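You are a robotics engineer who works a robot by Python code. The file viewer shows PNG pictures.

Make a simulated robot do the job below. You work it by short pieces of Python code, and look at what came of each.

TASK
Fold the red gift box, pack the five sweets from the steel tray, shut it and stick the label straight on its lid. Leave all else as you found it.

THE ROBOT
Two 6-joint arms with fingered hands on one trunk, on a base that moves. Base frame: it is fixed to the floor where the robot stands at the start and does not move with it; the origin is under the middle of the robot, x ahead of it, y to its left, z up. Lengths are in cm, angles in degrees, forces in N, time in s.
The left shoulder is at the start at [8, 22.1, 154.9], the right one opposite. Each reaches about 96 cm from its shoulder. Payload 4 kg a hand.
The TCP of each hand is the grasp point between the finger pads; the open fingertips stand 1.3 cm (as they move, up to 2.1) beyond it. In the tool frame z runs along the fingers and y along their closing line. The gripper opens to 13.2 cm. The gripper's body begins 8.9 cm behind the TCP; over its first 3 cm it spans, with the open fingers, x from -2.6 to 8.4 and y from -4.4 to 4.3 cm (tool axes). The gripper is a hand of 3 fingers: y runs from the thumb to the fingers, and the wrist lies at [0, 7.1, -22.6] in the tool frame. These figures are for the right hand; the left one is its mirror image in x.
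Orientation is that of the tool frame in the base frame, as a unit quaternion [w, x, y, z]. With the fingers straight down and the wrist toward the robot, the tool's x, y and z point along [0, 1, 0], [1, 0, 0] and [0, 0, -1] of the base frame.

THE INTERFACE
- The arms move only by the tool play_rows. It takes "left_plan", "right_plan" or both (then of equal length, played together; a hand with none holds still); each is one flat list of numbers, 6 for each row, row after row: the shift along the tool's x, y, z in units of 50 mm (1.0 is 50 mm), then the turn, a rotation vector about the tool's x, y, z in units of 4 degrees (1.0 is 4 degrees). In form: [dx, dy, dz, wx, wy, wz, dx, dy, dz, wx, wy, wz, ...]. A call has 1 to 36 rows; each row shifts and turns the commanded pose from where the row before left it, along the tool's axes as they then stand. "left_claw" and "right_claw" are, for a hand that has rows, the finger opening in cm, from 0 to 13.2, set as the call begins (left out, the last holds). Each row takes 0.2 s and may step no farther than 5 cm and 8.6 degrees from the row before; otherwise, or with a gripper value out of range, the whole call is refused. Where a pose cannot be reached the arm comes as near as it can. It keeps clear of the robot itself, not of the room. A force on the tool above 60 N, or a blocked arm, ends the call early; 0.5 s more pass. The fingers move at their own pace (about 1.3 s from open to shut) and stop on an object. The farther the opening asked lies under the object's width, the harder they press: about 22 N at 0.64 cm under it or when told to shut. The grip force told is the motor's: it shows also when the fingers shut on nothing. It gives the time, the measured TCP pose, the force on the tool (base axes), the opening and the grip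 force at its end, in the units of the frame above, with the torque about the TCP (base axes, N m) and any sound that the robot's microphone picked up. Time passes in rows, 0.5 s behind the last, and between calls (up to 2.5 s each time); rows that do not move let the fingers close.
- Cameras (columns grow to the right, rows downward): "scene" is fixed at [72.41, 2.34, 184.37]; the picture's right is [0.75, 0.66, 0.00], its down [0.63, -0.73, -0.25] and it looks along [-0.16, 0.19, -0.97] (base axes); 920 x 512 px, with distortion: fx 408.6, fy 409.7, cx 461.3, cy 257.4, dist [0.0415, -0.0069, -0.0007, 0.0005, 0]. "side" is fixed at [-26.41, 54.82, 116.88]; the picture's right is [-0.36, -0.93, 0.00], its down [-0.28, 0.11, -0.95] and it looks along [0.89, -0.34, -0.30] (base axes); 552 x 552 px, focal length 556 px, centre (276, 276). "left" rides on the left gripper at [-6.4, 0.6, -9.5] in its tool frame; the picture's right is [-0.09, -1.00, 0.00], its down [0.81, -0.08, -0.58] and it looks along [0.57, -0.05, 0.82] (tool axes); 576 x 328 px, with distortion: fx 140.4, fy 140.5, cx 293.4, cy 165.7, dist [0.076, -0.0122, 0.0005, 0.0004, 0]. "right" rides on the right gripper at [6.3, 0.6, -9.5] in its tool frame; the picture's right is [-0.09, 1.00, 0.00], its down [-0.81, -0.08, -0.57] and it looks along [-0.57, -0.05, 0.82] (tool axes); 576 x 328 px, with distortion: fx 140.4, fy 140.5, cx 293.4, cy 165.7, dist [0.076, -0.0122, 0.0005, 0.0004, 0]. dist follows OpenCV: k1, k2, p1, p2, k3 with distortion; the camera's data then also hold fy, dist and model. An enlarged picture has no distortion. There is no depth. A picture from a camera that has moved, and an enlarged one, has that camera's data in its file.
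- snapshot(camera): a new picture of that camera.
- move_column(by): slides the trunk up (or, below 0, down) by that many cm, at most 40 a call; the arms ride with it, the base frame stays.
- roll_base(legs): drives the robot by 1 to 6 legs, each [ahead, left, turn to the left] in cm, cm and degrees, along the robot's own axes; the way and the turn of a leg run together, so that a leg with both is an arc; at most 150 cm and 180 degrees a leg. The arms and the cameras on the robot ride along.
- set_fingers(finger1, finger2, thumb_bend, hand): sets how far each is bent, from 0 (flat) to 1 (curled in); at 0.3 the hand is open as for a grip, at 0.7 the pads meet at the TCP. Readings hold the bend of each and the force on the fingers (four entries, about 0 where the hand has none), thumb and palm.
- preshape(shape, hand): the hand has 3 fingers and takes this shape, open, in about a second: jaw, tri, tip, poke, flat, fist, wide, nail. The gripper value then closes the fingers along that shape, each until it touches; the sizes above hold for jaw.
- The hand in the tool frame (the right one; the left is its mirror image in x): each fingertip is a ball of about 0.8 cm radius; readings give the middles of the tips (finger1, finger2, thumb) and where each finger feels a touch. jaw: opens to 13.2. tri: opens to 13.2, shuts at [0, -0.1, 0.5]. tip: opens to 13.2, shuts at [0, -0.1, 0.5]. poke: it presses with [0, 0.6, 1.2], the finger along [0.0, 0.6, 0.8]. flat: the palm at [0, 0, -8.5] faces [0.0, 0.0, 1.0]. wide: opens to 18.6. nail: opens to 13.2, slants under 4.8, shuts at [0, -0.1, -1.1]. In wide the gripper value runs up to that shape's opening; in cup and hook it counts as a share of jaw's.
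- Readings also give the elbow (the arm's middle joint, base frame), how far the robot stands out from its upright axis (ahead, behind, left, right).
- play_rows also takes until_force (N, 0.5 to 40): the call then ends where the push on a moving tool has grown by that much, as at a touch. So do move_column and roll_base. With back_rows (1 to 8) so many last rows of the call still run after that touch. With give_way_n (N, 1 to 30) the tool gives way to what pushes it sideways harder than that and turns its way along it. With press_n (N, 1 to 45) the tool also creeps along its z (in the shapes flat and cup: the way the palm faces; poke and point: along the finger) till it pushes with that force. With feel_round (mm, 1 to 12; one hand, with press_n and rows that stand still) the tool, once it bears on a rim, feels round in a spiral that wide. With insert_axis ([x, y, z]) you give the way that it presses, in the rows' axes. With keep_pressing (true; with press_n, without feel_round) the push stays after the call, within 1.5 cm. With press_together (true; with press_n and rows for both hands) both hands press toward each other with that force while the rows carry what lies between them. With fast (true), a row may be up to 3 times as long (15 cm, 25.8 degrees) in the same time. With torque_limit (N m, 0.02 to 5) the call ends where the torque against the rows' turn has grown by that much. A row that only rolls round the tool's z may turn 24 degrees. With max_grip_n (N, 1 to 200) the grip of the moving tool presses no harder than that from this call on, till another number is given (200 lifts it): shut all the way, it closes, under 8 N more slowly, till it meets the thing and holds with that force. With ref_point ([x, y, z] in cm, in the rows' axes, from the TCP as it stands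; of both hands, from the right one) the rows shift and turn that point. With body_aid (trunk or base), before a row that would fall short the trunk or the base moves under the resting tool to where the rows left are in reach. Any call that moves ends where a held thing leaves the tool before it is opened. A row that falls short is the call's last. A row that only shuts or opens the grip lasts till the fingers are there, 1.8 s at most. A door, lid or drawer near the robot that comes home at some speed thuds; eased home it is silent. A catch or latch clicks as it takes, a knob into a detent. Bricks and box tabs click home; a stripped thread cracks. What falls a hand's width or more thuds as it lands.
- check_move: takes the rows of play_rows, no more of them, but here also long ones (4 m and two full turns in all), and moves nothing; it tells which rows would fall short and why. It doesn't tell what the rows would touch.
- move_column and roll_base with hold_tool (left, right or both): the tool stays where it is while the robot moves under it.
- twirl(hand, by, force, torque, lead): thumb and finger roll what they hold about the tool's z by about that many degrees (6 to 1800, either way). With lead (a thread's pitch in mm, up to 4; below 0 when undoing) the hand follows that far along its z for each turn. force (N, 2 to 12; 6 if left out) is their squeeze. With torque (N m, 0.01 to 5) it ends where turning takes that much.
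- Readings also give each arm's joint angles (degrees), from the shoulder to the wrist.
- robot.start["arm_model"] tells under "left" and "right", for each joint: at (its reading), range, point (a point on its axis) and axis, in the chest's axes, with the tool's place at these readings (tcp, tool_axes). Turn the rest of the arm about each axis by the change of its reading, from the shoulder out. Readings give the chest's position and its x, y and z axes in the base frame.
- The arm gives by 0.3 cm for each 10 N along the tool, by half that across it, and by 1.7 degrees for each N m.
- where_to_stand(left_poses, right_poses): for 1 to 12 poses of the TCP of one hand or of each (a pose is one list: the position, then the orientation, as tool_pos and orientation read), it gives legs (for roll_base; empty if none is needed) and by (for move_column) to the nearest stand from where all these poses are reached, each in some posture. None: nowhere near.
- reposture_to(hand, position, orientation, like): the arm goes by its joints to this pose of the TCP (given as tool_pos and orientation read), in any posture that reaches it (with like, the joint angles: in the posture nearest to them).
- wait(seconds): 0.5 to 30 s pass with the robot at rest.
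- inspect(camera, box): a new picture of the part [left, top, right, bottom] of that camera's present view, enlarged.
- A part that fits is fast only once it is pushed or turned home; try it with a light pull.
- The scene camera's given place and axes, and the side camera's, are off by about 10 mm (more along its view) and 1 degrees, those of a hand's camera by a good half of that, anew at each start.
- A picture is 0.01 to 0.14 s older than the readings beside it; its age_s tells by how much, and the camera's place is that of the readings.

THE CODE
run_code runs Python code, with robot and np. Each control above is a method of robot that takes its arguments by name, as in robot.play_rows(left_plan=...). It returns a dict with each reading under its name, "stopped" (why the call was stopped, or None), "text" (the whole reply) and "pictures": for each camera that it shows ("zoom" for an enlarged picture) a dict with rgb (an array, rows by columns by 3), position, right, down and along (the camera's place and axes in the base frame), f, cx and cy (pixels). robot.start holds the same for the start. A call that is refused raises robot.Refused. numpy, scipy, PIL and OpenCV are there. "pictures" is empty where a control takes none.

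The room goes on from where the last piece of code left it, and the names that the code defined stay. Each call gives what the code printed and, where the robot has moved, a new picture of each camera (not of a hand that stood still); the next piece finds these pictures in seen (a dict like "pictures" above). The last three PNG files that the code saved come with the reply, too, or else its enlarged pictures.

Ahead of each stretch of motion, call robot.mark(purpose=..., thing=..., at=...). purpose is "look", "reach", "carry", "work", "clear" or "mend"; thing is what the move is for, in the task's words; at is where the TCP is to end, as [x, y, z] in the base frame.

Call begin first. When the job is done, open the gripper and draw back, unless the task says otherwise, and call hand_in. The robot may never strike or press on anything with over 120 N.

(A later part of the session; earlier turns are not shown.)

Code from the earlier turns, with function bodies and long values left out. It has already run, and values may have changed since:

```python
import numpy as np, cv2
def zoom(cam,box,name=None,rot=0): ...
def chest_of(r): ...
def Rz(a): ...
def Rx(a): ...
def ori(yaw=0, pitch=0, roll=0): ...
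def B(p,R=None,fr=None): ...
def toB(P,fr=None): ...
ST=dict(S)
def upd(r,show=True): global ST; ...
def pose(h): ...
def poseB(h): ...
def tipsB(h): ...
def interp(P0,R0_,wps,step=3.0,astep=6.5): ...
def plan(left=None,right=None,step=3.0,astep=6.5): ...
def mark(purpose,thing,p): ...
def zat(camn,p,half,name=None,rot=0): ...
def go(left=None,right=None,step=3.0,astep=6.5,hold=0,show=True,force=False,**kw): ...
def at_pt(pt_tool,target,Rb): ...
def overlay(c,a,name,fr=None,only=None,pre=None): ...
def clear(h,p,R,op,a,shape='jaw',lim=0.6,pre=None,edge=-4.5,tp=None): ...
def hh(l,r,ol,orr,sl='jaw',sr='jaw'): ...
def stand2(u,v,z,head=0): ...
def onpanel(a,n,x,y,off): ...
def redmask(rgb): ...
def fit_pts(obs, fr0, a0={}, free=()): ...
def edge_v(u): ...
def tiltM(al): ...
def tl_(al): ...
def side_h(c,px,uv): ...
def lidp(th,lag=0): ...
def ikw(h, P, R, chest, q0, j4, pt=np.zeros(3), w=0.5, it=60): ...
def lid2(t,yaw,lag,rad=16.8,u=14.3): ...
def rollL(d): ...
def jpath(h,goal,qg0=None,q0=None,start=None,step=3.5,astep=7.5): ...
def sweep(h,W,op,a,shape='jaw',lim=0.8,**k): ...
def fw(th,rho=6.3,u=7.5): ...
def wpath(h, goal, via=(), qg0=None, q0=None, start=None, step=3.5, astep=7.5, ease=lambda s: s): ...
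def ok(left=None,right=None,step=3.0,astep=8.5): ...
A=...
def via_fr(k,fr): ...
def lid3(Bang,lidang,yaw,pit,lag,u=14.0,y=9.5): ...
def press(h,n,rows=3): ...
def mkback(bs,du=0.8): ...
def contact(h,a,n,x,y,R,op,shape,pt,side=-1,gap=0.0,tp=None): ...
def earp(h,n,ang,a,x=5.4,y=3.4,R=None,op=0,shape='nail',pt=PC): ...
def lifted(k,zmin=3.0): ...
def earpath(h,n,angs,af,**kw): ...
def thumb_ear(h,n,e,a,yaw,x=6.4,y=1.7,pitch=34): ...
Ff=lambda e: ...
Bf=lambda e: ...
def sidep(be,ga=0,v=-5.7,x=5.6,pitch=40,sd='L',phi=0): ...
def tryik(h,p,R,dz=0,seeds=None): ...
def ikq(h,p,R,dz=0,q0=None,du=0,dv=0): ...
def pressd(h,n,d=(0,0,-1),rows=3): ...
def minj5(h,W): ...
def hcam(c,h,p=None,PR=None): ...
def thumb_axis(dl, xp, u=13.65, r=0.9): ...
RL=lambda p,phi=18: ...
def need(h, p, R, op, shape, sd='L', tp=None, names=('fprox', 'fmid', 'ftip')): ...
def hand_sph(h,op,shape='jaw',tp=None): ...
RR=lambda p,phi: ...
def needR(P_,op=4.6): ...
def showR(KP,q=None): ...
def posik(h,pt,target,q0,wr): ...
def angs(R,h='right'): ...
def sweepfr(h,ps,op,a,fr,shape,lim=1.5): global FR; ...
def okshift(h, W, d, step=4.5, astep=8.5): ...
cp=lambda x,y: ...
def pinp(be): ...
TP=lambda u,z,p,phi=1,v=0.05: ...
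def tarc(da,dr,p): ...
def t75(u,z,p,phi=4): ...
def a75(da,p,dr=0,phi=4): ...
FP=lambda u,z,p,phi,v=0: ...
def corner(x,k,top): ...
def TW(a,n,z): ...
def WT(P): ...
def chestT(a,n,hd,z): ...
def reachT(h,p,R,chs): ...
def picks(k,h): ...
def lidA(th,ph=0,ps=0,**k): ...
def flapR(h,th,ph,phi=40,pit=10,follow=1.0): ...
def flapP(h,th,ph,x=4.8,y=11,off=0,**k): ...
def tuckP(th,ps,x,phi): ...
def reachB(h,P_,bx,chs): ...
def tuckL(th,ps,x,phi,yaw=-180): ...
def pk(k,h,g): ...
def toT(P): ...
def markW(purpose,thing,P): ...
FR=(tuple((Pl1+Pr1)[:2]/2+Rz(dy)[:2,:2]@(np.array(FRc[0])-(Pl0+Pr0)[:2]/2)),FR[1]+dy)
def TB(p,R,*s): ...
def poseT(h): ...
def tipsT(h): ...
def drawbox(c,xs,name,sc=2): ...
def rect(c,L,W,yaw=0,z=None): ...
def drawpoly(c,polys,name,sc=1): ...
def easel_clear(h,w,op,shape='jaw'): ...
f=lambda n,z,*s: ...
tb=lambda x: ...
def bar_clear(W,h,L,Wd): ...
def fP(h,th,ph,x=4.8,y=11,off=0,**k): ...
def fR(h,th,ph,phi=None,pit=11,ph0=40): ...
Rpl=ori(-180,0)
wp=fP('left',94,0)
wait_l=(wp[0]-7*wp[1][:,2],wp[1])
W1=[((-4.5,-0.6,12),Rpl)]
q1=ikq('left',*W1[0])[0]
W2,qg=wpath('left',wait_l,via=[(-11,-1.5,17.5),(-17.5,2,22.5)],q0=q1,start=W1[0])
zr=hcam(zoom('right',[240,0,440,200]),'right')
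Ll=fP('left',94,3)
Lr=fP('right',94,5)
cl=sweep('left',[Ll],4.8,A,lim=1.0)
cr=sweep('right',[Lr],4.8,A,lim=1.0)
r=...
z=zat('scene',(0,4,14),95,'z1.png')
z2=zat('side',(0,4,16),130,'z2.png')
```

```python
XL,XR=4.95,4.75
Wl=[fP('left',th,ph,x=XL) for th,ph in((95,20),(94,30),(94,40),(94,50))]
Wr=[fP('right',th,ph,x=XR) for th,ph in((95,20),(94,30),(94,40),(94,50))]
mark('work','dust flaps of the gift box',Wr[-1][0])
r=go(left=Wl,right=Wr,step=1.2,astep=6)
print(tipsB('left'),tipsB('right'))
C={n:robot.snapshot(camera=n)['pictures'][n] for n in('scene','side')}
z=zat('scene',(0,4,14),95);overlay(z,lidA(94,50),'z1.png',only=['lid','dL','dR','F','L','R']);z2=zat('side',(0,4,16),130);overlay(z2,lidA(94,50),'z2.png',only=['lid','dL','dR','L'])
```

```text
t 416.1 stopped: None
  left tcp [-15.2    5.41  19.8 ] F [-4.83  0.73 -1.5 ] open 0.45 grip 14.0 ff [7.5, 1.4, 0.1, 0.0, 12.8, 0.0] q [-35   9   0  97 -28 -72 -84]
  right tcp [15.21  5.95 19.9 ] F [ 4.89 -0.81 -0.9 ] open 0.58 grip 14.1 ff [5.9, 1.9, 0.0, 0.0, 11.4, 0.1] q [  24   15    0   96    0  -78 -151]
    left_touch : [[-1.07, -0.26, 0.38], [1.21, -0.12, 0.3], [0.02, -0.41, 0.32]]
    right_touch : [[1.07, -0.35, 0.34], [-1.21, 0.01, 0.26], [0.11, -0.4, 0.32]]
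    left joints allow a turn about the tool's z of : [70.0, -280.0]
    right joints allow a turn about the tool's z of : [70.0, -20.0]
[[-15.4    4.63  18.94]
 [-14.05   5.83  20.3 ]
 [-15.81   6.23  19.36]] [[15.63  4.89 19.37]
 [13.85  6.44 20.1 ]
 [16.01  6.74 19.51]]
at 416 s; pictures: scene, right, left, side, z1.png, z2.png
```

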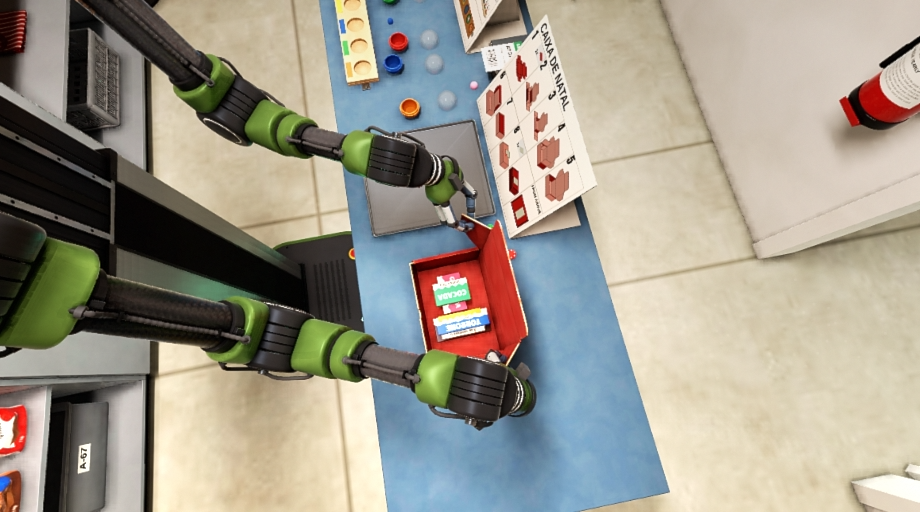

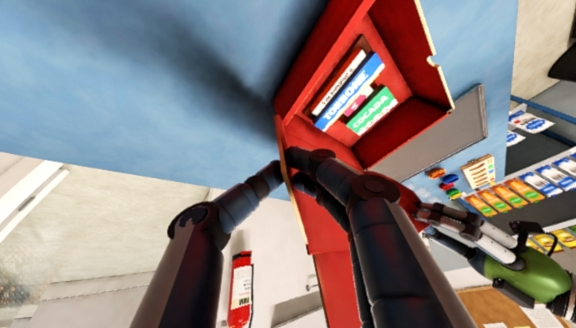

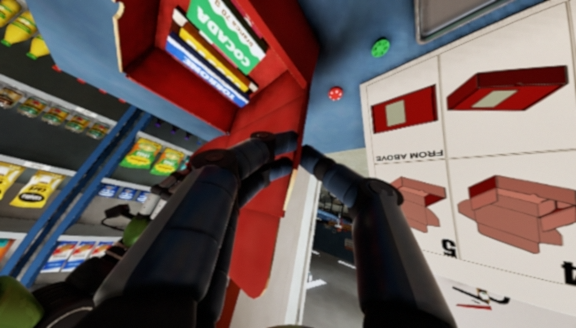

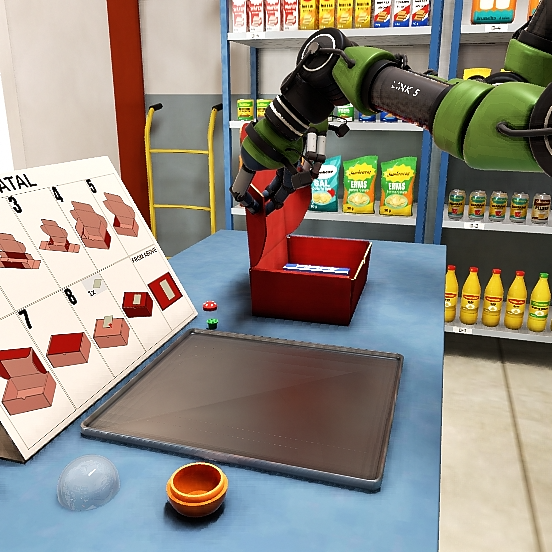

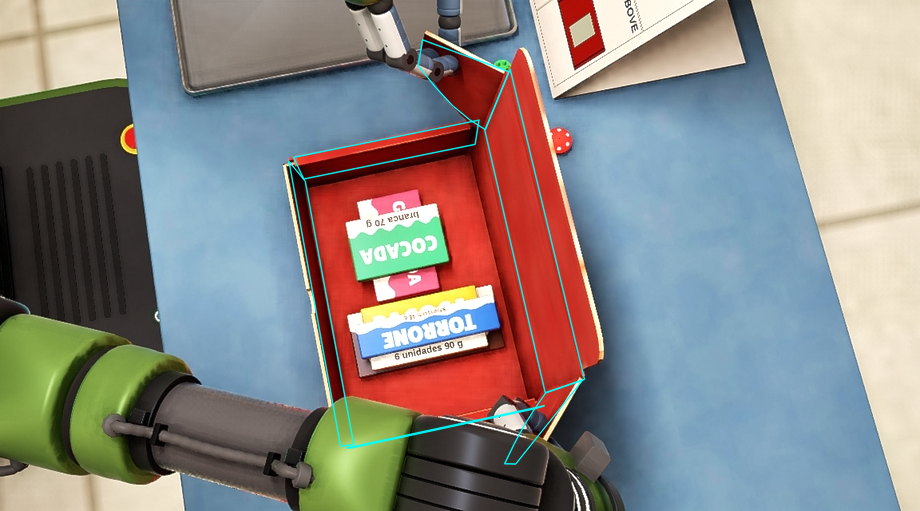

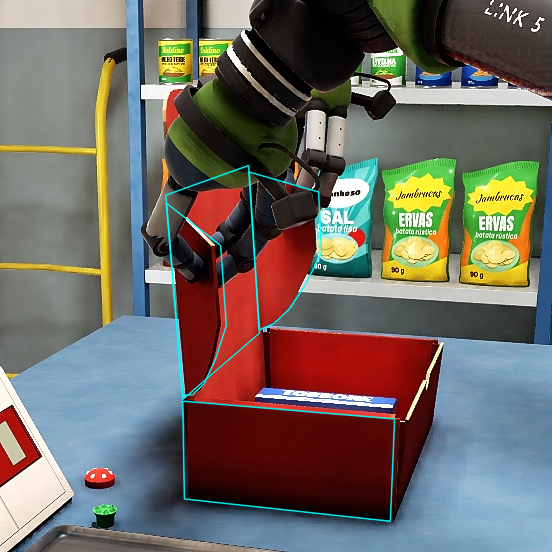

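```python
def fP(h,th,ph,x=4.8,y=11.3,off=0,sh=(0,0,0),**k):
    s=-1 if h=='left' else 1
    return at_pt(np.array([0,-0.3,0.35]),onpanel(lidA(th,ph),'dL' if s<0 else 'dR',s*x,y,off)+np.array(sh),fR(h,th,min(ph,92),**k))
for h in('left','right'):
    p,R=poseB(h);pc=p+R@np.array([0,-0.3,0.35]);print(h,pc, onpanel(lidA(94,45),'dL' if h=='left' else 'dR',-4.9 if h=='left' else 4.9,11.3,0))
sq=((94,60),(93,72),(92,84),(90,96))
Wl=[fP('left',th,ph,x=5.1,sh=(0,-0.25,0)) for th,ph in sq]
Wr=[fP('right',th,ph,x=4.9,sh=(0,-0.1,0)) for th,ph in sq]
print(hh(Wl[-1],Wr[-1],.5,.5),ok(left=Wl,right=Wr))
```

```text
left [-15.23   5.73  19.47] [-15.06   6.01  19.73]
right [15.32  6.18 19.51] [15.06  6.01 19.73]
(5.9, 'housing', 'housing') (True, 'every row is in reach')
at 416 s; pictures: scene, side
```

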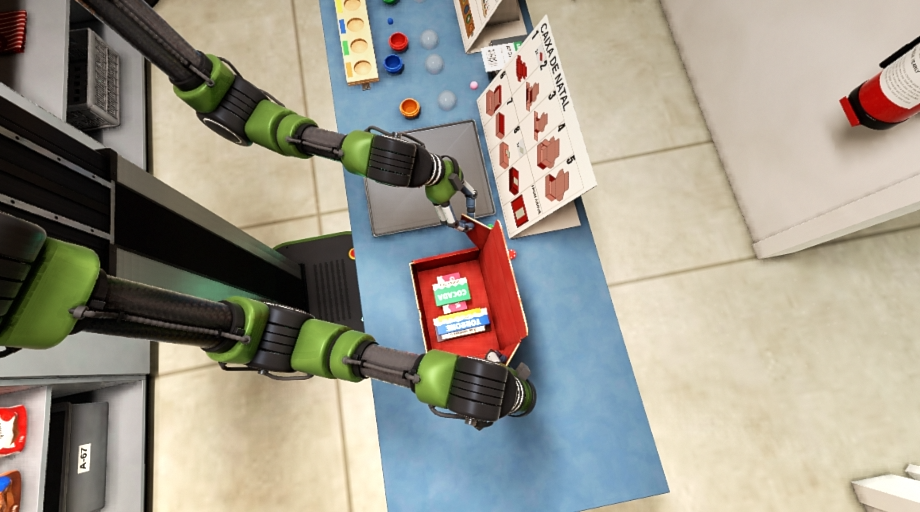

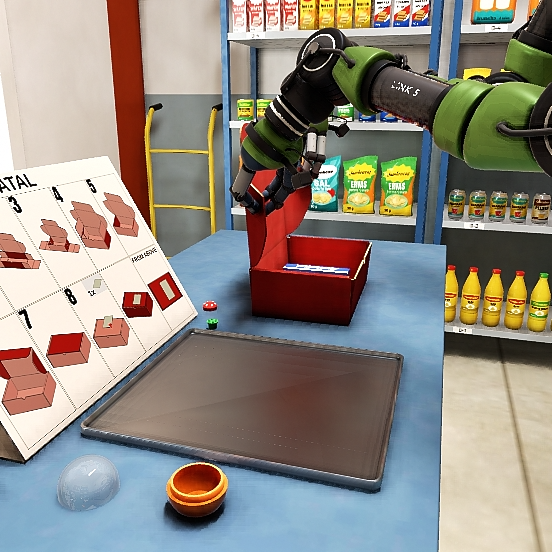

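```python
YP=10.95
Wl=[fP('left',th,ph,x=5.1,y=YP,sh=(0,-0.25,0)) for th,ph in sq]
Wr=[fP('right',th,ph,x=4.9,y=YP,sh=(0,-0.1,0)) for th,ph in sq]
r=go(left=Wl,right=Wr,step=1.2,astep=6.2)
print(tipsB('left'),tipsB('right'))
C={n:robot.snapshot(camera=n)['pictures'][n] for n in('scene','side')}
z=zat('scene',(0,4,14),95);overlay(z,lidA(90,95),'z1.png',only=['lid','dL','dR','F','L','R']);z2=zat('side',(0,4,16),130);overlay(z2,lidA(90,95),'z2.png',only=['lid','dL','dR','L'])
```

```text
t 418.3 stopped: None
  left tcp [-10.94   3.02  19.51] F [-4.07 -2.09  1.2 ] open 0.48 grip 14.2 ff [9.1, 0.4, 0.0, 0.0, 13.4, 0.0] q [ -52   18    0   82  -48 -101  -35]
  right tcp [10.74  3.61 19.61] F [2.88 0.68 0.6 ] open 0.66 grip 14.0 ff [7.7, 1.6, 0.1, 0.0, 13.3, 0.0] q [  15    5    0  107  -24  -87 -102]
    left_touch : [[-1.13, -0.11, 0.31], [1.1, -0.23, 0.2], [-0.02, -0.57, 0.32]]
    right_touch : [[1.18, -0.11, 0.19], [-1.08, -0.24, 0.09], [0.03, -0.53, 0.47]]
    left joints allow a turn about the tool's z of : [120.0, -210.0]
    right joints allow a turn about the tool's z of : [40.0, -60.0]
[[-10.4    2.28  18.45]
 [-10.38   4.18  20.04]
 [-11.94   3.27  19.09]] [[10.28  2.56 18.99]
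 [10.16  4.86 19.81]
 [11.79  3.77 19.15]]
at 418 s; pictures: scene, right, left, side, z1.png, z2.png
```

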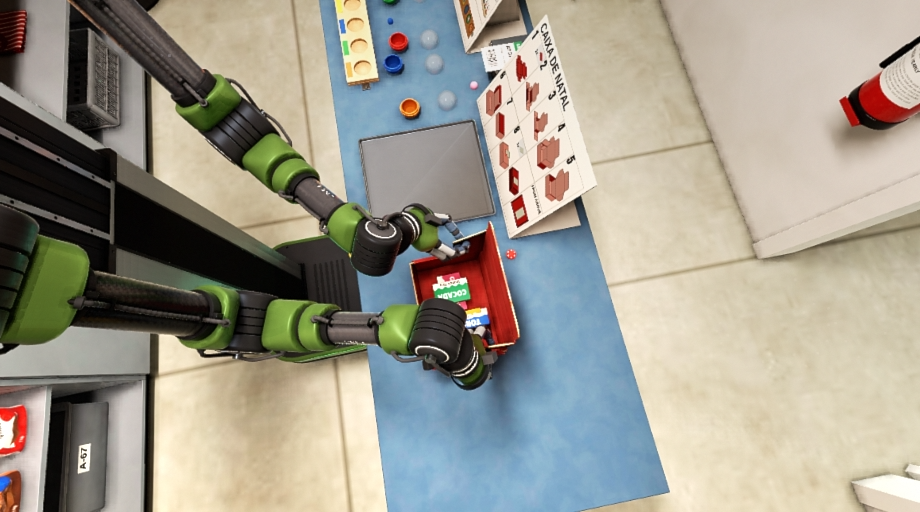

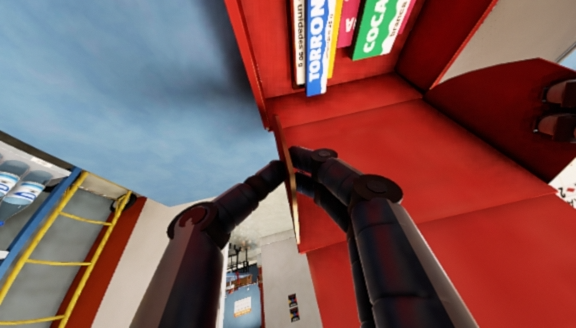

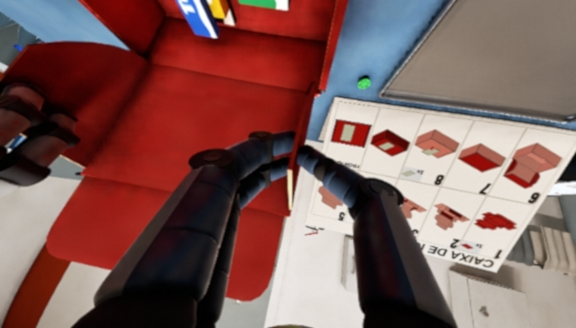

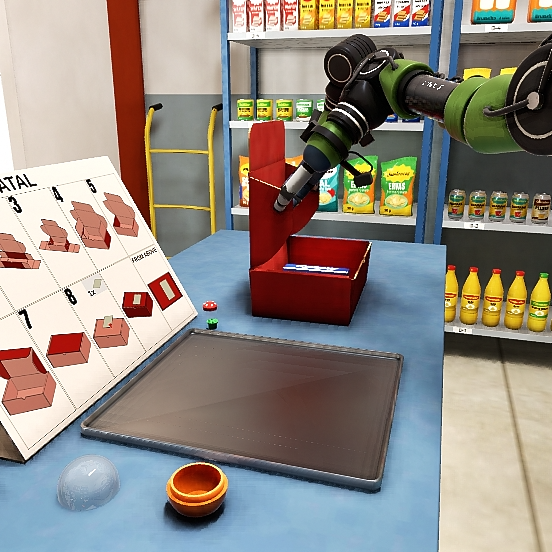

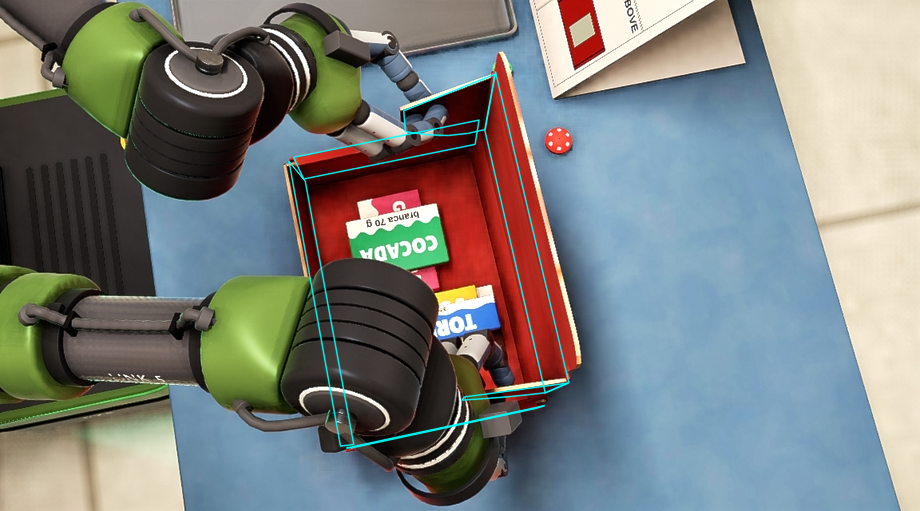

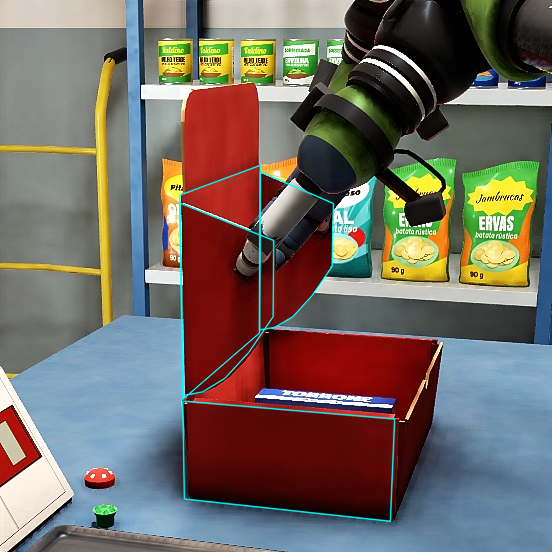

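```python
FR_old=FR
o=B((0.1,-0.35,0));FR=((o[0],o[1]),FR[1])
zA=zat('scene',(-6,0,6),45);overlay(zA,lidA(91.5,95),'z1.png',only=['lid','dL','F','L','base'])
z2=zat('side',(-6,0,12),85);overlay(z2,lidA(91.5,95),'z2.png',only=['lid','dL','dR','L','F','R'])
rr=robot.snapshot(camera='right')['pictures']['right'];zr=hcam(zoom('right',[180,0,480,170]),'right');overlay(zr,lidA(91.5,95),'z3.png',only=['dR','lid','iR','B','base','iL'])
print(poseB('left')[0],poseB('right')[0])
```

```text
[-11.04   3.37  19.51] [10.64  3.96 19.61]
at 418 s; pictures: z1.png, z2.png, z3.png
```

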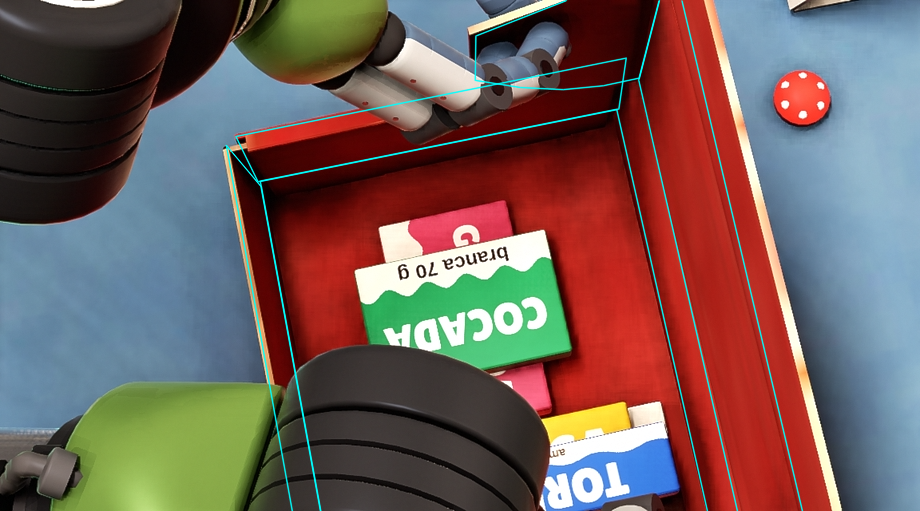

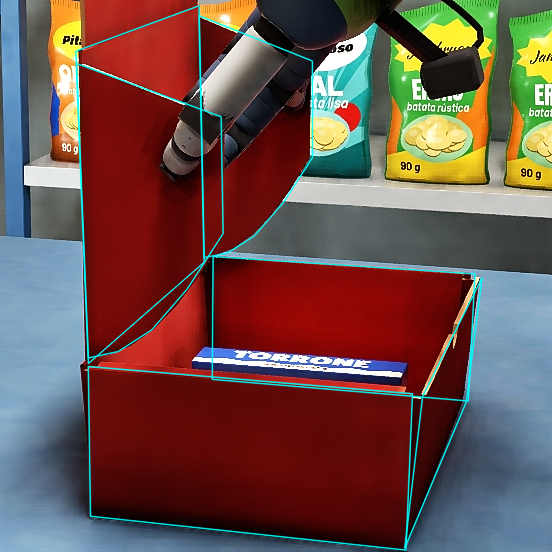

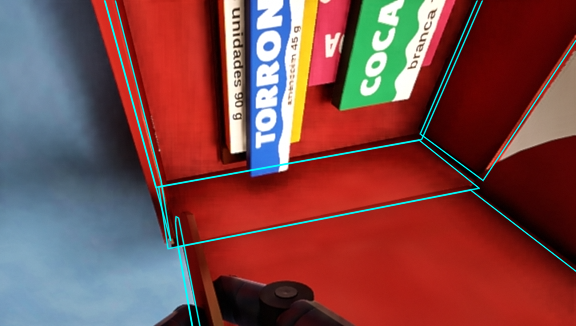

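```python
HG=np.array([0,8.67,8.21])
def swing(w,d,H=None): 
    H=HG if H is None else H
    return (H+Rx(d)@(w[0]-H),Rx(d)@w[1])
pl,pr=poseB('left'),poseB('right')
# nominal orientations, measured places
pl=(pl[0]+[0.1,0,0],fR('left',90,92));pr=(pr[0],fR('right',90,92))
ds=np.linspace(0,42.5,9)[1:]
Wl=[swing(pl,d) for d in ds];Wr=[swing(pr,d) for d in ds]
print(Wl[-1][0],Wr[-1][0],ok(left=Wl,right=Wr),minj5('right',Wr))
for h,W in(('left',Wl),('right',Wr)):
    c=clear(h,*W[-1],0.5,lidA(48,95),'jaw',lim=2.5,edge=-30);print(c)
mark('work','lid of the gift box',Wr[-1][0])
r=go(left=Wl,right=Wr,step=2,astep=6)
print(tipsB('left'),tipsB('right'))
C={n:robot.snapshot(camera=n)['pictures'][n] for n in('scene','side')}
z=zat('scene',(0,2,12),85);overlay(z,lidA(48,95),'z1.png',only=['lid','tuck','F','L','R']);z2=zat('side',(-4,0,13),105);overlay(z2,lidA(48,95),'z2.png',only=['lid','dL','tuck','L'])
```

```text
[-10.94  -2.87  12.96] [10.64 -2.51 13.43] (True, 'every row is in reach') (np.float64(17.2), np.float64(10.2), 8)
{'dL': ('ttip', -0.1)}
{'dR': ('ttip', -0.5)}
t 420.4 stopped: None
  left tcp [-10.83  -2.83  13.28] F [-3.39 -1.32  1.1 ] open 0.47 grip 13.8 ff [8.7, 1.9, 0.1, 0.0, 13.7, 0.1] q [-67  14   0  52 -79 -94  23]
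  right tcp [10.69 -2.52 13.5 ] F [4.11 1.37 0.6 ] open 0.66 grip 14.2 ff [7.8, 1.3, 0.1, 0.1, 13.1, 0.1] q [ 29 -23   0 104 -10 -17 -93]
    left_touch : [[-1.15, -0.24, 0.18], [1.15, -0.2, 0.12], [0.07, -0.66, 0.47]]
    right_touch : [[1.2, -0.11, 0.16], [-1.1, -0.21, 0.08], [0.04, -0.47, 0.43]]
    left joints allow a turn about the tool's z of : [160.0, -150.0]
    right joints allow a turn about the tool's z of : [330.0, -10.0]
[[-10.37  -2.77  12.04]
 [-10.48  -2.45  14.45]
 [-11.98  -2.35  13.16]] [[10.24 -2.89 12.34]
 [10.27 -1.89 14.53]
 [11.74 -2.08 13.28]]
at 420 s; pictures: scene, right, left, side, z1.png, z2.png
```

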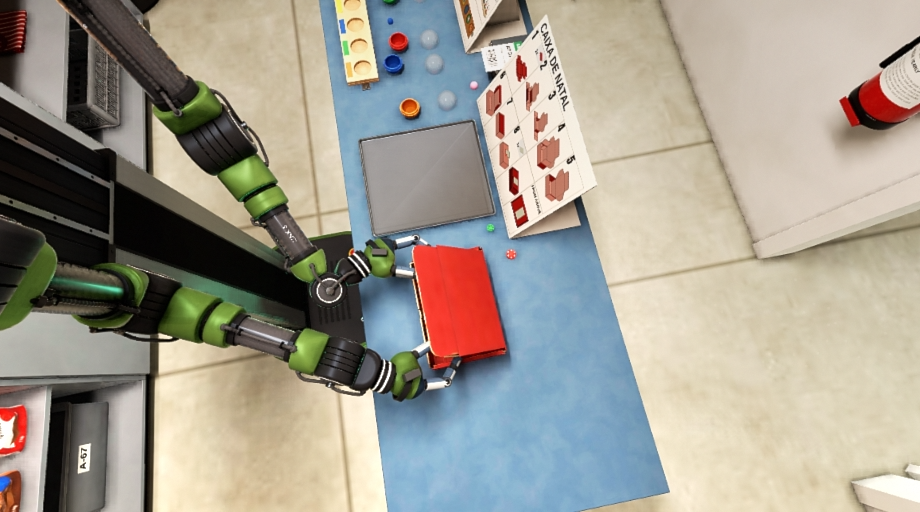

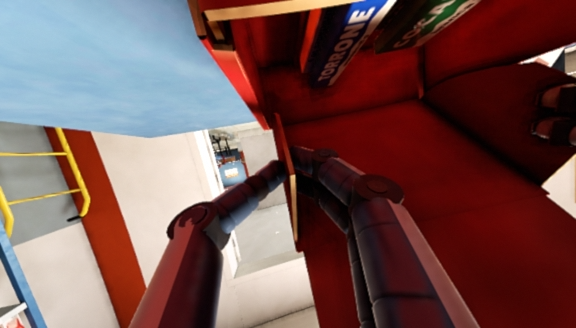

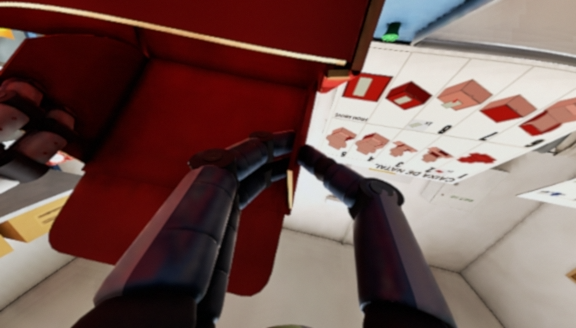

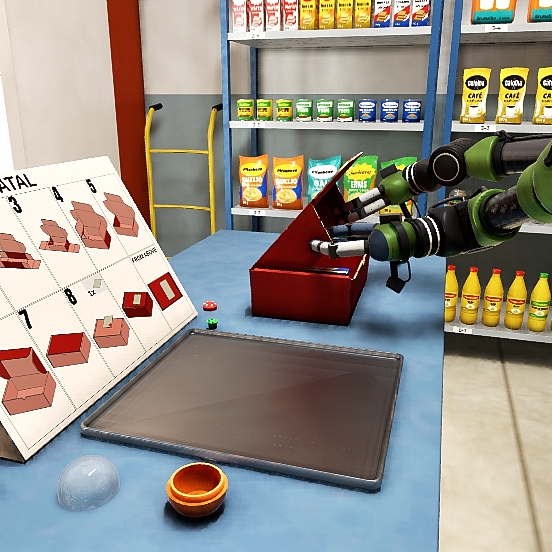

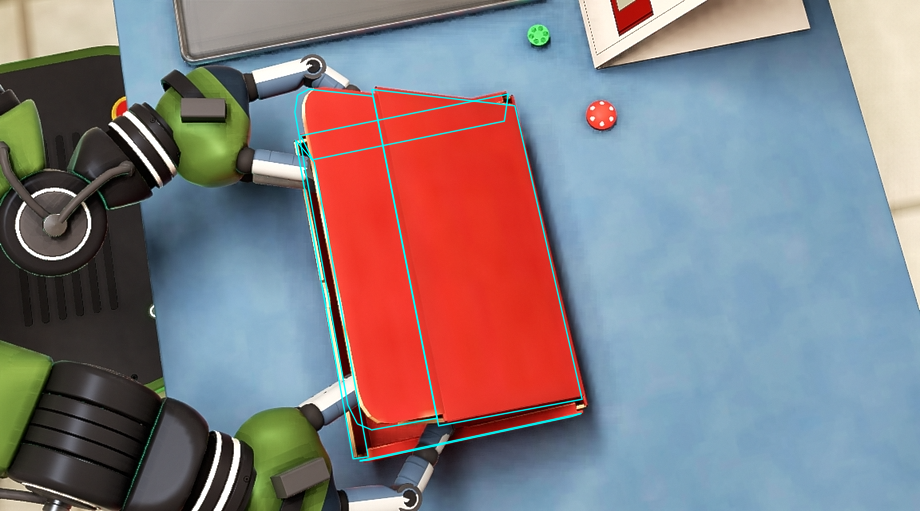

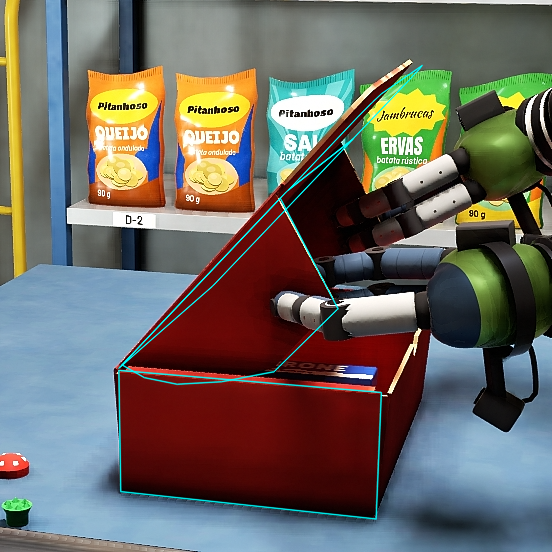

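```python
ch=chest_of(ST)
pl,pr=poseB('left'),poseB('right')
Ll=swing((pl[0]-[0,0,0.15],pl[1]),6.0);Lr=swing(pr,6.0);Lr=(Lr[0],Rx(1.5)@pr[1])
print(Ll[0],Lr[0],ok(left=[Ll],right=[Lr]),ikq('right',*Lr),ikq('left',*Ll))
for h,w in(('left',Ll),('right',Lr)): print(clear(h,*w,2.5,lidA(43,92),'jaw',lim=2.5,edge=-30))
for ps_ in(50,60,65,70): print(ps_,clear('left',*Ll,2.5,lidA(43,92,ps_),'jaw',lim=2.5,edge=-30).get('tuck'))
F1=np.array([1.2,0.8,0.5]);F2=np.array([-1.2,0.8,0.5])
RP=Rx(15)@ori(90,15)
def pokeR(th,ps,x,tip=F1,off=0.93,u=2.0,R=RP): return at_pt(tip,onpanel(lidA(th,92,ps),'tuck',u,x,-off),R)
g=pokeR(43,0,6.3,off=2.2);print(g[0],ikq('right',*g))
w1=(Lr[0]-5.5*Lr[1][:,2]+[0.6,0,0],Lr[1])
q1=ikq('right',*w1)[0];print(w1[0],q1)
W2,qg=wpath('right',g,via=[(11.5,-12.5,20),(8,-12.5,26.5),(4.5,-9,27.3)],q0=q1,start=w1)
print(len(W2),qg)
st=pose
def sweepW(h,W,op,a,start,lim=1.5):
    o={}
    for i,(P,R) in enumerate(interp(*B(*start),[B(x[0],x[1]) for x in W],1.0,4)):
        for n,v in clear(h,toB(P),Rz(-FR[1])@R,op,a,'jaw',lim=lim,edge=-30).items():
            if n not in o or v[1]<o[n][1]: o[n]=v+(i,)
    return o
print(sweepW('right',[w1],2.5,lidA(43,90),Lr),sweepW('right',W2,2.5,lidA(43,90),w1,2.5))
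print(ok(left=[Ll],right=[Lr,w1]+W2),minj5('right',[Lr,w1]+W2),min(hh(Ll,w[:2],.5,2.5) for w in W2))
```

```text
[-10.83  -3.28  11.9 ] [10.69 -3.01 12.3 ] (True, 'every row is in reach') ([30, -23, 0, 101, -9, -13, -93], 43, np.float64(0.0)) ([-68, 20, 0, 35, -82, -95, 36], 20, np.float64(0.0))
{'F': ('fprox', 1.6), 'dL': ('ttip', 0.5), 'L': ('ttip', 2.5), 'sL': ('ttip', 2.5)}
{'dR': ('ttip', 0.3)}
50 None
60 ('fprox', 2.3)
65 ('fprox', 1.6)
70 ('fprox', 1.0)
[ 2.9  -5.08 25.64] ([8, -3, 0, 128, -23, -105, -105], 10, np.float64(0.0))
[12.34 -7.83 14.73] [41, -28, 0, 109, 30, -18, -135]
9 [   8.01   -3.15    0.    127.86  -23.45 -104.99 -105.31]
{'dR': ('ttip', 0.4, 0)} {'tuck': ('ttip', 1.1, 20)}
(False, "right hand would fall short: row 2, 3, 4, 5, 6, 7, 8 (row 2: the arm would meet the robot's body; short by 2.3 cm and 0.0 degrees; another posture of the arm reaches the last pose; with body_aid the r") (np.float64(13.1), np.float64(22.6), 12) (12.0, 'housing', 'housing')
at 420 s; pictures: scene, side
```

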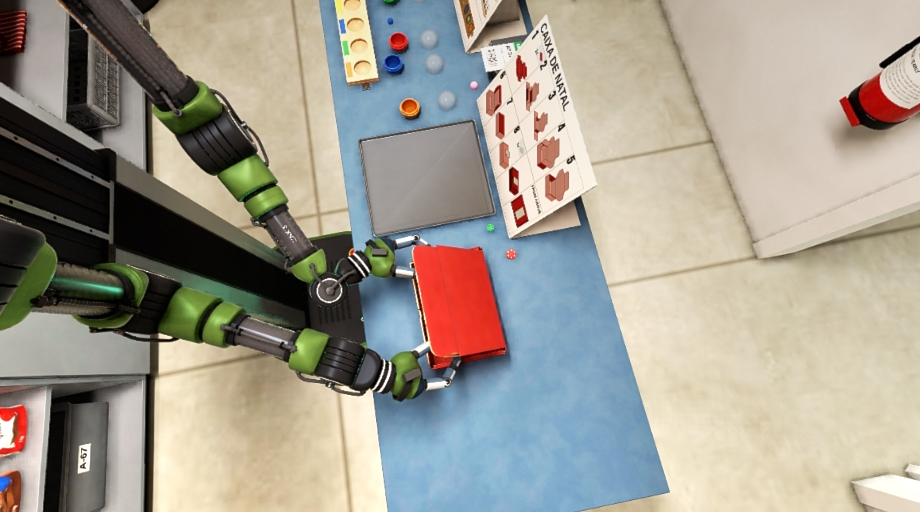

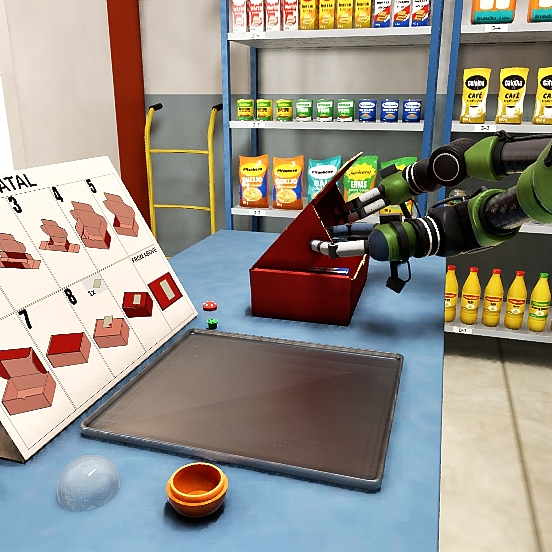

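```python
for dphi in(8,14,20):
  for dyaw in(0,10):
    R1=Rz(dyaw)@Rx(-dphi)@Lr[1]
    w1=(Lr[0]+[0.2,-4.3,0.5],R1)
    R2=Rz(dyaw)@Rx(-dphi-6)@Lr[1]
    w2=(w1[0]+[7.5,-0.8,1.5],R2)
    print(dphi,dyaw,ikq('right',*w1),ikq('right',*w2),sweepW('right',[w1,w2],2.5,lidA(43,90),Lr,1.5),ok(left=[Ll],right=[Lr,w1,w2])[1][:90])
```

```text
8 0 ([34, -27, 0, 110, 0, -24, -107], 37, np.float64(0.0)) ([47, -20, 0, 110, 14, -38, -129], 37, np.float64(0.0)) {'dR': ('ttip', 0.2, 0)} right hand would fall short: row 2, 3 (row 2: the arm would meet the robot's body; short b
8 10 ([41, -24, 0, 108, 31, -30, -145], 27, np.float64(0.0)) ([52, -16, 0, 108, 30, -44, -149], 23, np.float64(0.0)) {'dR': ('ttip', 0.2, 0)} right hand would fall short: row 2, 3 (row 2: the arm would meet the robot's body; short b
14 0 ([31, -26, 0, 112, -7, -33, -103], 35, np.float64(0.0)) ([44, -18, 0, 112, 5, -45, -124], 35, np.float64(0.0)) {'dR': ('ttip', 0.2, 0)} right hand would fall short: row 2, 3 (row 2: the arm would meet the robot's body; short b
14 10 ([38, -23, 0, 111, 17, -35, -133], 36, np.float64(0.0)) ([49, -15, 0, 110, 19, -49, -142], 30, np.float64(0.0)) {'dR': ('ttip', 0.2, 0)} right hand would fall short: row 3, 4 (row 3: the arm would meet the robot's body; short b
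20 0 ([29, -24, 0, 114, -12, -42, -101], 33, np.float64(0.0)) ([42, -16, 0, 113, -1, -52, -120], 34, np.float64(0.0)) {'dR': ('ttip', 0.2, 0)} right hand would fall short: row 2, 3, 4 (row 2: the arm would meet the robot's body; shor
20 10 ([35, -22, 0, 112, 7, -42, -126], 35, np.float64(0.0)) ([45, -14, 0, 111, 11, -54, -137], 35, np.float64(0.0)) {'dR': ('ttip', 0.2, 0)} every row is in reach
at 420 s; pictures: scene, side
```

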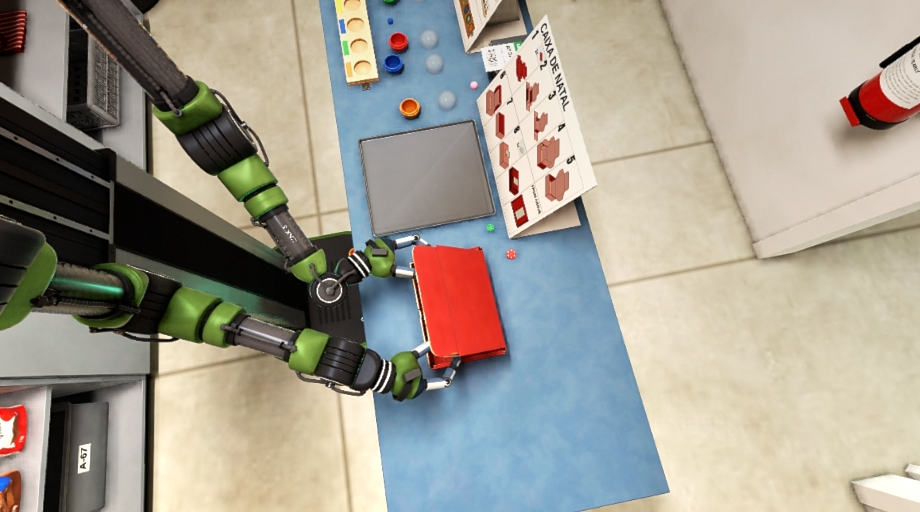

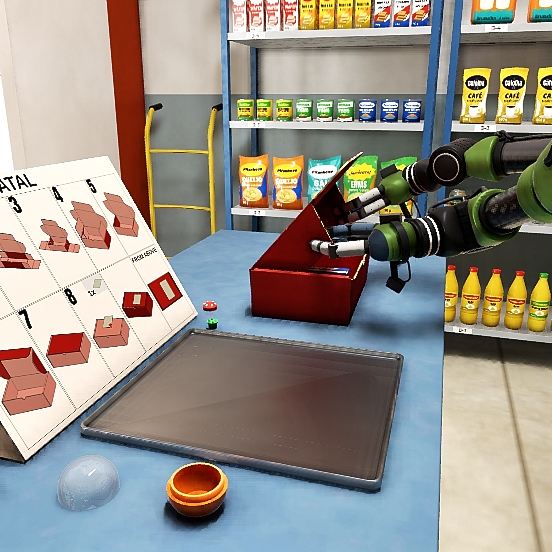

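```python
Ll2=(Ll[0]+[-0.6,0,0],Rz(-2)@Ll[1]);Lr2=(Lr[0]+[0.55,0,0],Rz(3)@Lr[1])
print(ok(left=[Ll,Ll2],right=[Lr,Lr2]))
r=go(left=[Ll,Ll2],right=[Lr,Lr2],step=0.7,hold=2)
print(tipsB('left'),tipsB('right'))
C={n:robot.snapshot(camera=n)['pictures'][n] for n in('scene','side')}
z=zat('scene',(0,2,12),85);overlay(z,lidA(43,90),'z1.png',only=['lid','tuck','F','L','R']);z2=zat('side',(-4,0,13),105);overlay(z2,lidA(43,90),'z2.png',only=['lid','dL','tuck','L'])
```

```text
(True, 'every row is in reach')
t 422.1 stopped: None
  left tcp [-11.28  -3.27  11.96] F [-1.83 -1.89  5.3 ] open 0.48 grip 14.0 ff [8.3, 2.4, 0.0, 0.0, 13.5, 0.0] q [-68  17   0  40 -84 -94  34]
  right tcp [11.05 -3.09 12.3 ] F [ 3.33  0.9  -1.3 ] open 0.66 grip 13.9 ff [7.5, 1.9, 0.1, 0.0, 12.1, 0.0] q [  34  -22    0  101   19  -14 -122]
    left_mean force : [-3.28, -0.13, 4.23]
    left_touch : [[-1.11, -0.32, 0.22], [1.18, -0.11, 0.14], [-0.01, -0.59, 0.4]]
    right_mean force : [2.92, -1.25, -1.71]
    right_touch : [[1.16, -0.12, 0.16], [-1.22, -0.11, 0.1], [-0.04, -0.48, 0.3]]
    left joints allow a turn about the tool's z of : [20.0, -140.0]
    right joints allow a turn about the tool's z of : [330.0, 0.0]
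[[-10.82  -3.09  10.74]
 [-10.67  -2.98  13.2 ]
 [-12.4   -2.73  11.9 ]] [[10.61 -3.45 11.13]
 [10.56 -2.42 13.21]
 [12.07 -2.59 12.08]]
at 422 s; pictures: scene, right, left, side, z1.png, z2.png
```

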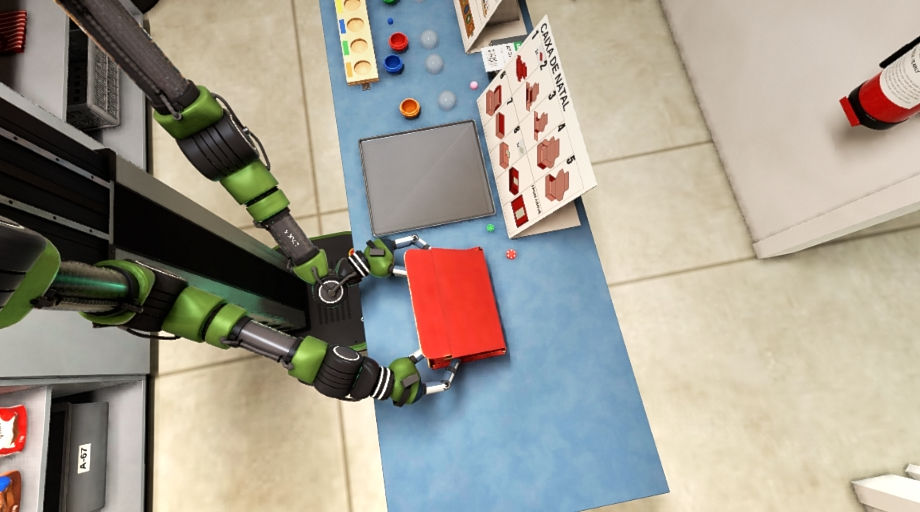

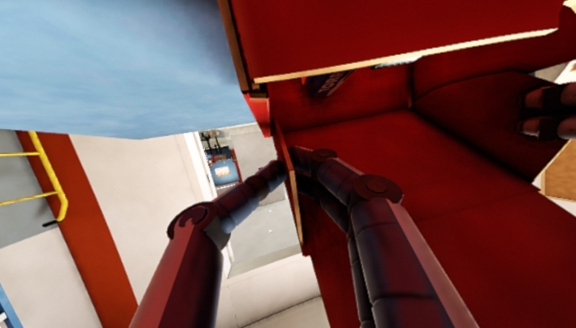

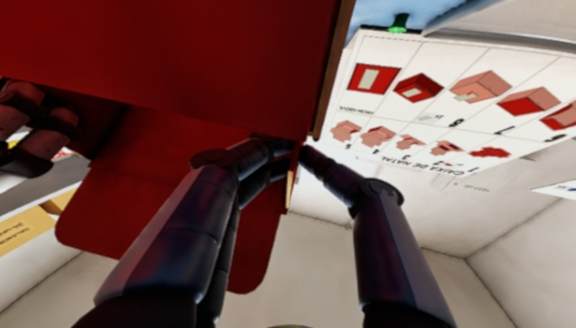

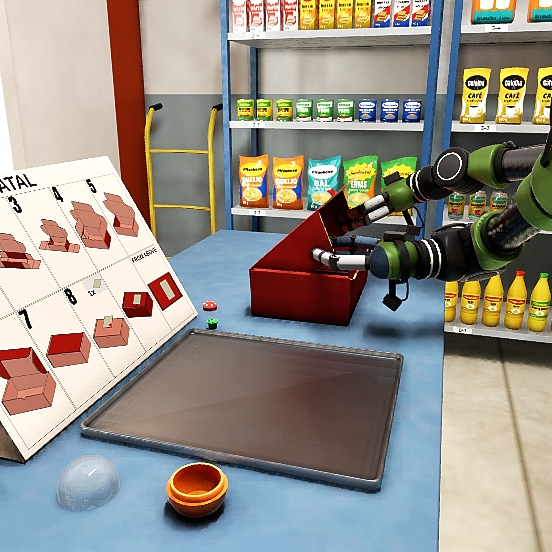

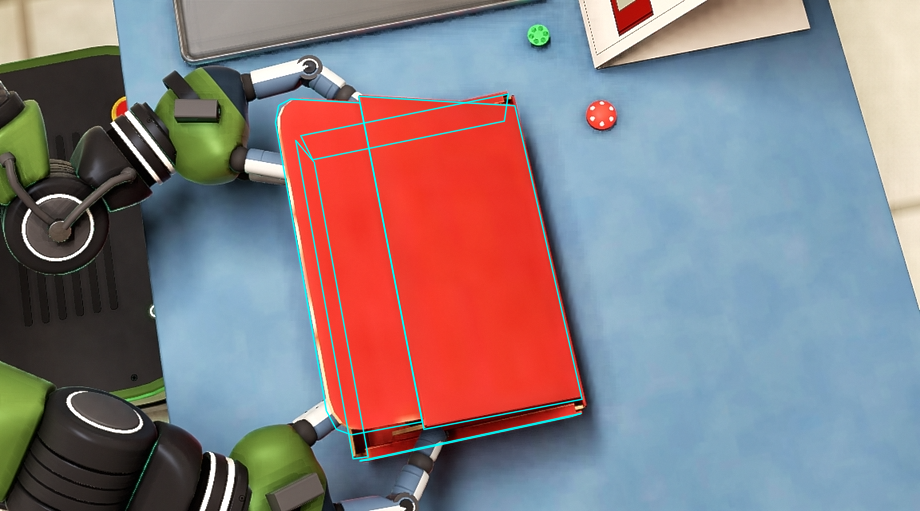

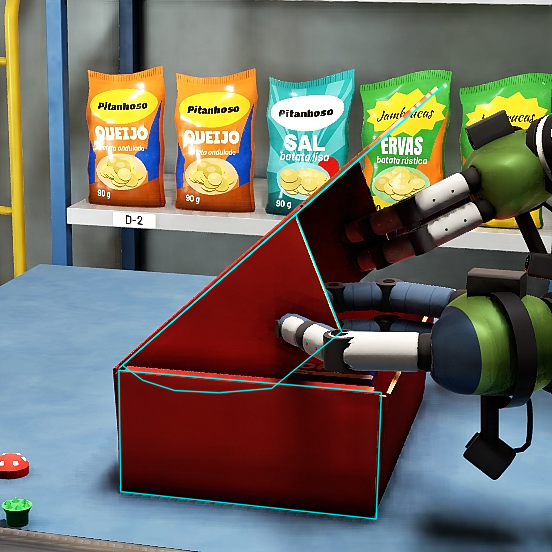

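```python
ch=chest_of(ST)
pl,pr=poseB('left'),poseB('right')
TH=42.5
w1=(pr[0]+[0.0,-4.2,0.5],Rz(9)@Rx(-22)@pr[1])
w2=(w1[0]+[7.3,-0.3,2.0],Rz(9)@Rx(-29)@pr[1])
g=pokeR(TH,0,6.3,off=2.0,u=1.5)
q2=ikq('right',*w2)[0];print(ikq('right',*w1),q2)
W2,qg=wpath('right',g,via=[(18.5,-7,21),(14,-6.3,27.3),(7,-5.4,27.6)],q0=q2,start=w2,qg0=np.array([8,-3,0,128,-23,-105,-105.]))
print(len(W2),qg)
print(sweepW('right',[w1,w2],3.2,lidA(TH,89),pr,2),sweepW('right',W2,3.2,lidA(TH,89),w2,2.5),sweepW('right',W2,0.2,lidA(TH,89),w2,2.5))
print(ok(right=[w1,w2]+W2),minj5('right',[w1,w2]+W2),min(hh(pl,w[:2],.5,2.5) for w in W2))
for ps_ in(0,20,40,58,65): 
    w=pokeR(TH,ps_,6.3,u=1.5);print(ps_,w[0],ikq('right',*w,q0=qg),clear('right',*w,0.1,lidA(TH,89,ps_),lim=1,edge=-30),hh(pl,w,.5,.1))
```

```text
([36, -20, 0, 112, 8, -46, -128], 35, np.float64(0.0)) [44, -11, 0, 111, 9, -59, -136]
9 [   7.3    -3.88    0.    127.99  -23.66 -104.67 -104.53]
{'dR': ('ttip', 0.6, 2)} {'tuck': ('ftip', 1.3, 29)} {'tuck': ('ftip', 1.1, 29)}
(True, 'every row is in reach') (np.float64(25.1), np.float64(11.4), 15) (13.0, 'fprox', 'ftip')
0 [ 2.4  -6.09 24.58] ([7, -6, 0, 128, -23, -103, -104], 12, np.float64(0.0)) {'tuck': ('ftip', 0.0)} (12.9, 'fprox', 'ftip')
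20 [ 2.4  -7.54 22.9 ] ([8, -9, 0, 128, -23, -100, -103], 15, np.float64(0.0)) {'tuck': ('ftip', 0.0)} (11.7, 'fprox', 'ftip')
40 [ 2.4  -8.33 20.84] ([8, -11, 0, 127, -23, -97, -102], 18, np.float64(0.0)) {'tuck': ('ftip', 0.0)} (10.5, 'fprox', 'ftip')
58 [ 2.4  -8.39 18.85] ([8, -13, 0, 125, -23, -93, -100], 22, np.float64(0.0)) {'tuck': ('ttip', -0.4)} (9.5, 'fprox', 'ftip')
65 [ 2.4  -8.25 18.08] ([8, -13, 0, 123, -23, -92, -100], 23, np.float64(0.0)) {'tuck': ('ttip', -0.5)} (9.2, 'fprox', 'ftip')
at 422 s; pictures: scene, side
```

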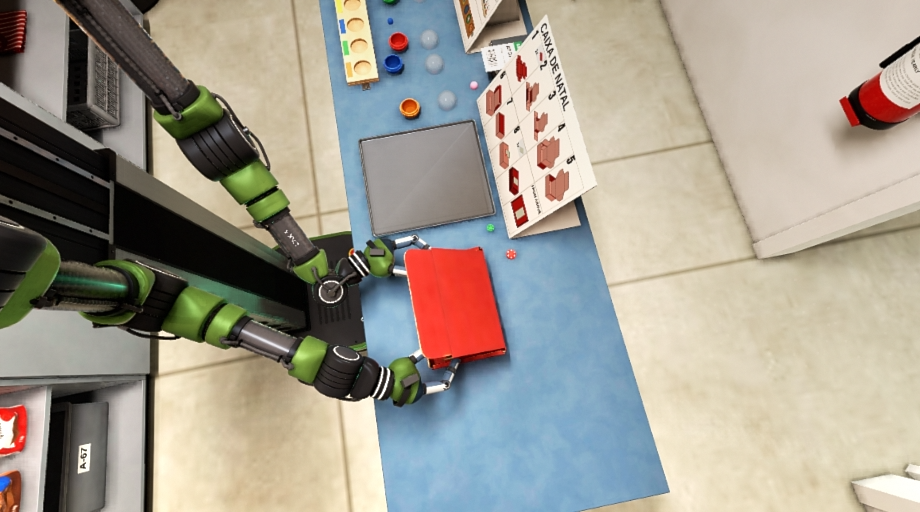

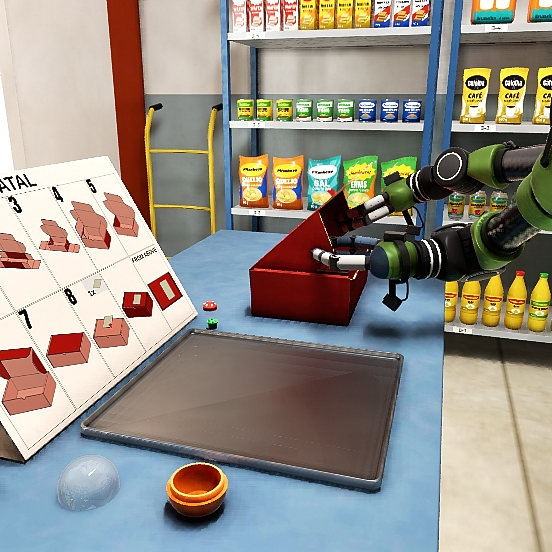

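```python
mark('clear','right dust flap',w2[0])
r=go(left=[(pl[0]+[-0.3,0,0],pl[1])],right=[(pr[0]+[0.4,0,0],pr[1])],right_claw=3.3,hold=2,show=False)
print(r['stopped'],ST['right_opening'],tipsB('right'))
r=go(right=[w1+(1.6,),w2],step=3,astep=7.5,show=False)
print(r['stopped'])
assert not r['stopped']
mark('reach','tuck flap of the lid',g[0])
r=go(right=W2,right_claw=0)
print(tipsB('right'))
C={n:robot.snapshot(camera=n)['pictures'][n] for n in('scene','side')}
z=zat('scene',(0,2,12),85);overlay(z,lidA(TH,90),'z1.png',only=['lid','tuck','F','L','R']);z2=zat('side',(-4,0,16),115);overlay(z2,lidA(TH,90),'z2.png',only=['lid','dL','tuck','L'])
```

```text
None 3.23 [[ 9.01 -3.69 11.35]
 [ 9.16 -2.54 13.41]
 [13.81 -2.25 11.78]]
None
t 427.8 stopped: None
  left tcp [-11.45  -3.24  11.81] F [1.5  0.01 3.3 ] open 0.4 grip 13.8 ff [9.8, 2.6, 0.0, 0.0, 10.4, 0.0] q [-68  16   0  41 -84 -93  34]
  right tcp [ 2.37 -5.14 25.31] F [-0.16 -0.12 -0.2 ] open 0.02 grip 14.0 ff [0.0, 0.0, 0.0, 0.1, 0.0, 0.0] q [   7   -4    0  129  -24 -105 -105]
    left_touch : [[-1.1, -0.27, 0.25], [1.23, -0.16, 0.16], [-0.05, -0.5, 0.44]]
    right joints allow a turn about the tool's z of : [10.0, -70.0]
[[ 1.99 -6.15 24.68]
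 [ 2.02 -3.83 25.33]
 [ 2.53 -5.08 25.09]]
at 428 s; pictures: scene, right, side, z1.png, z2.png
```

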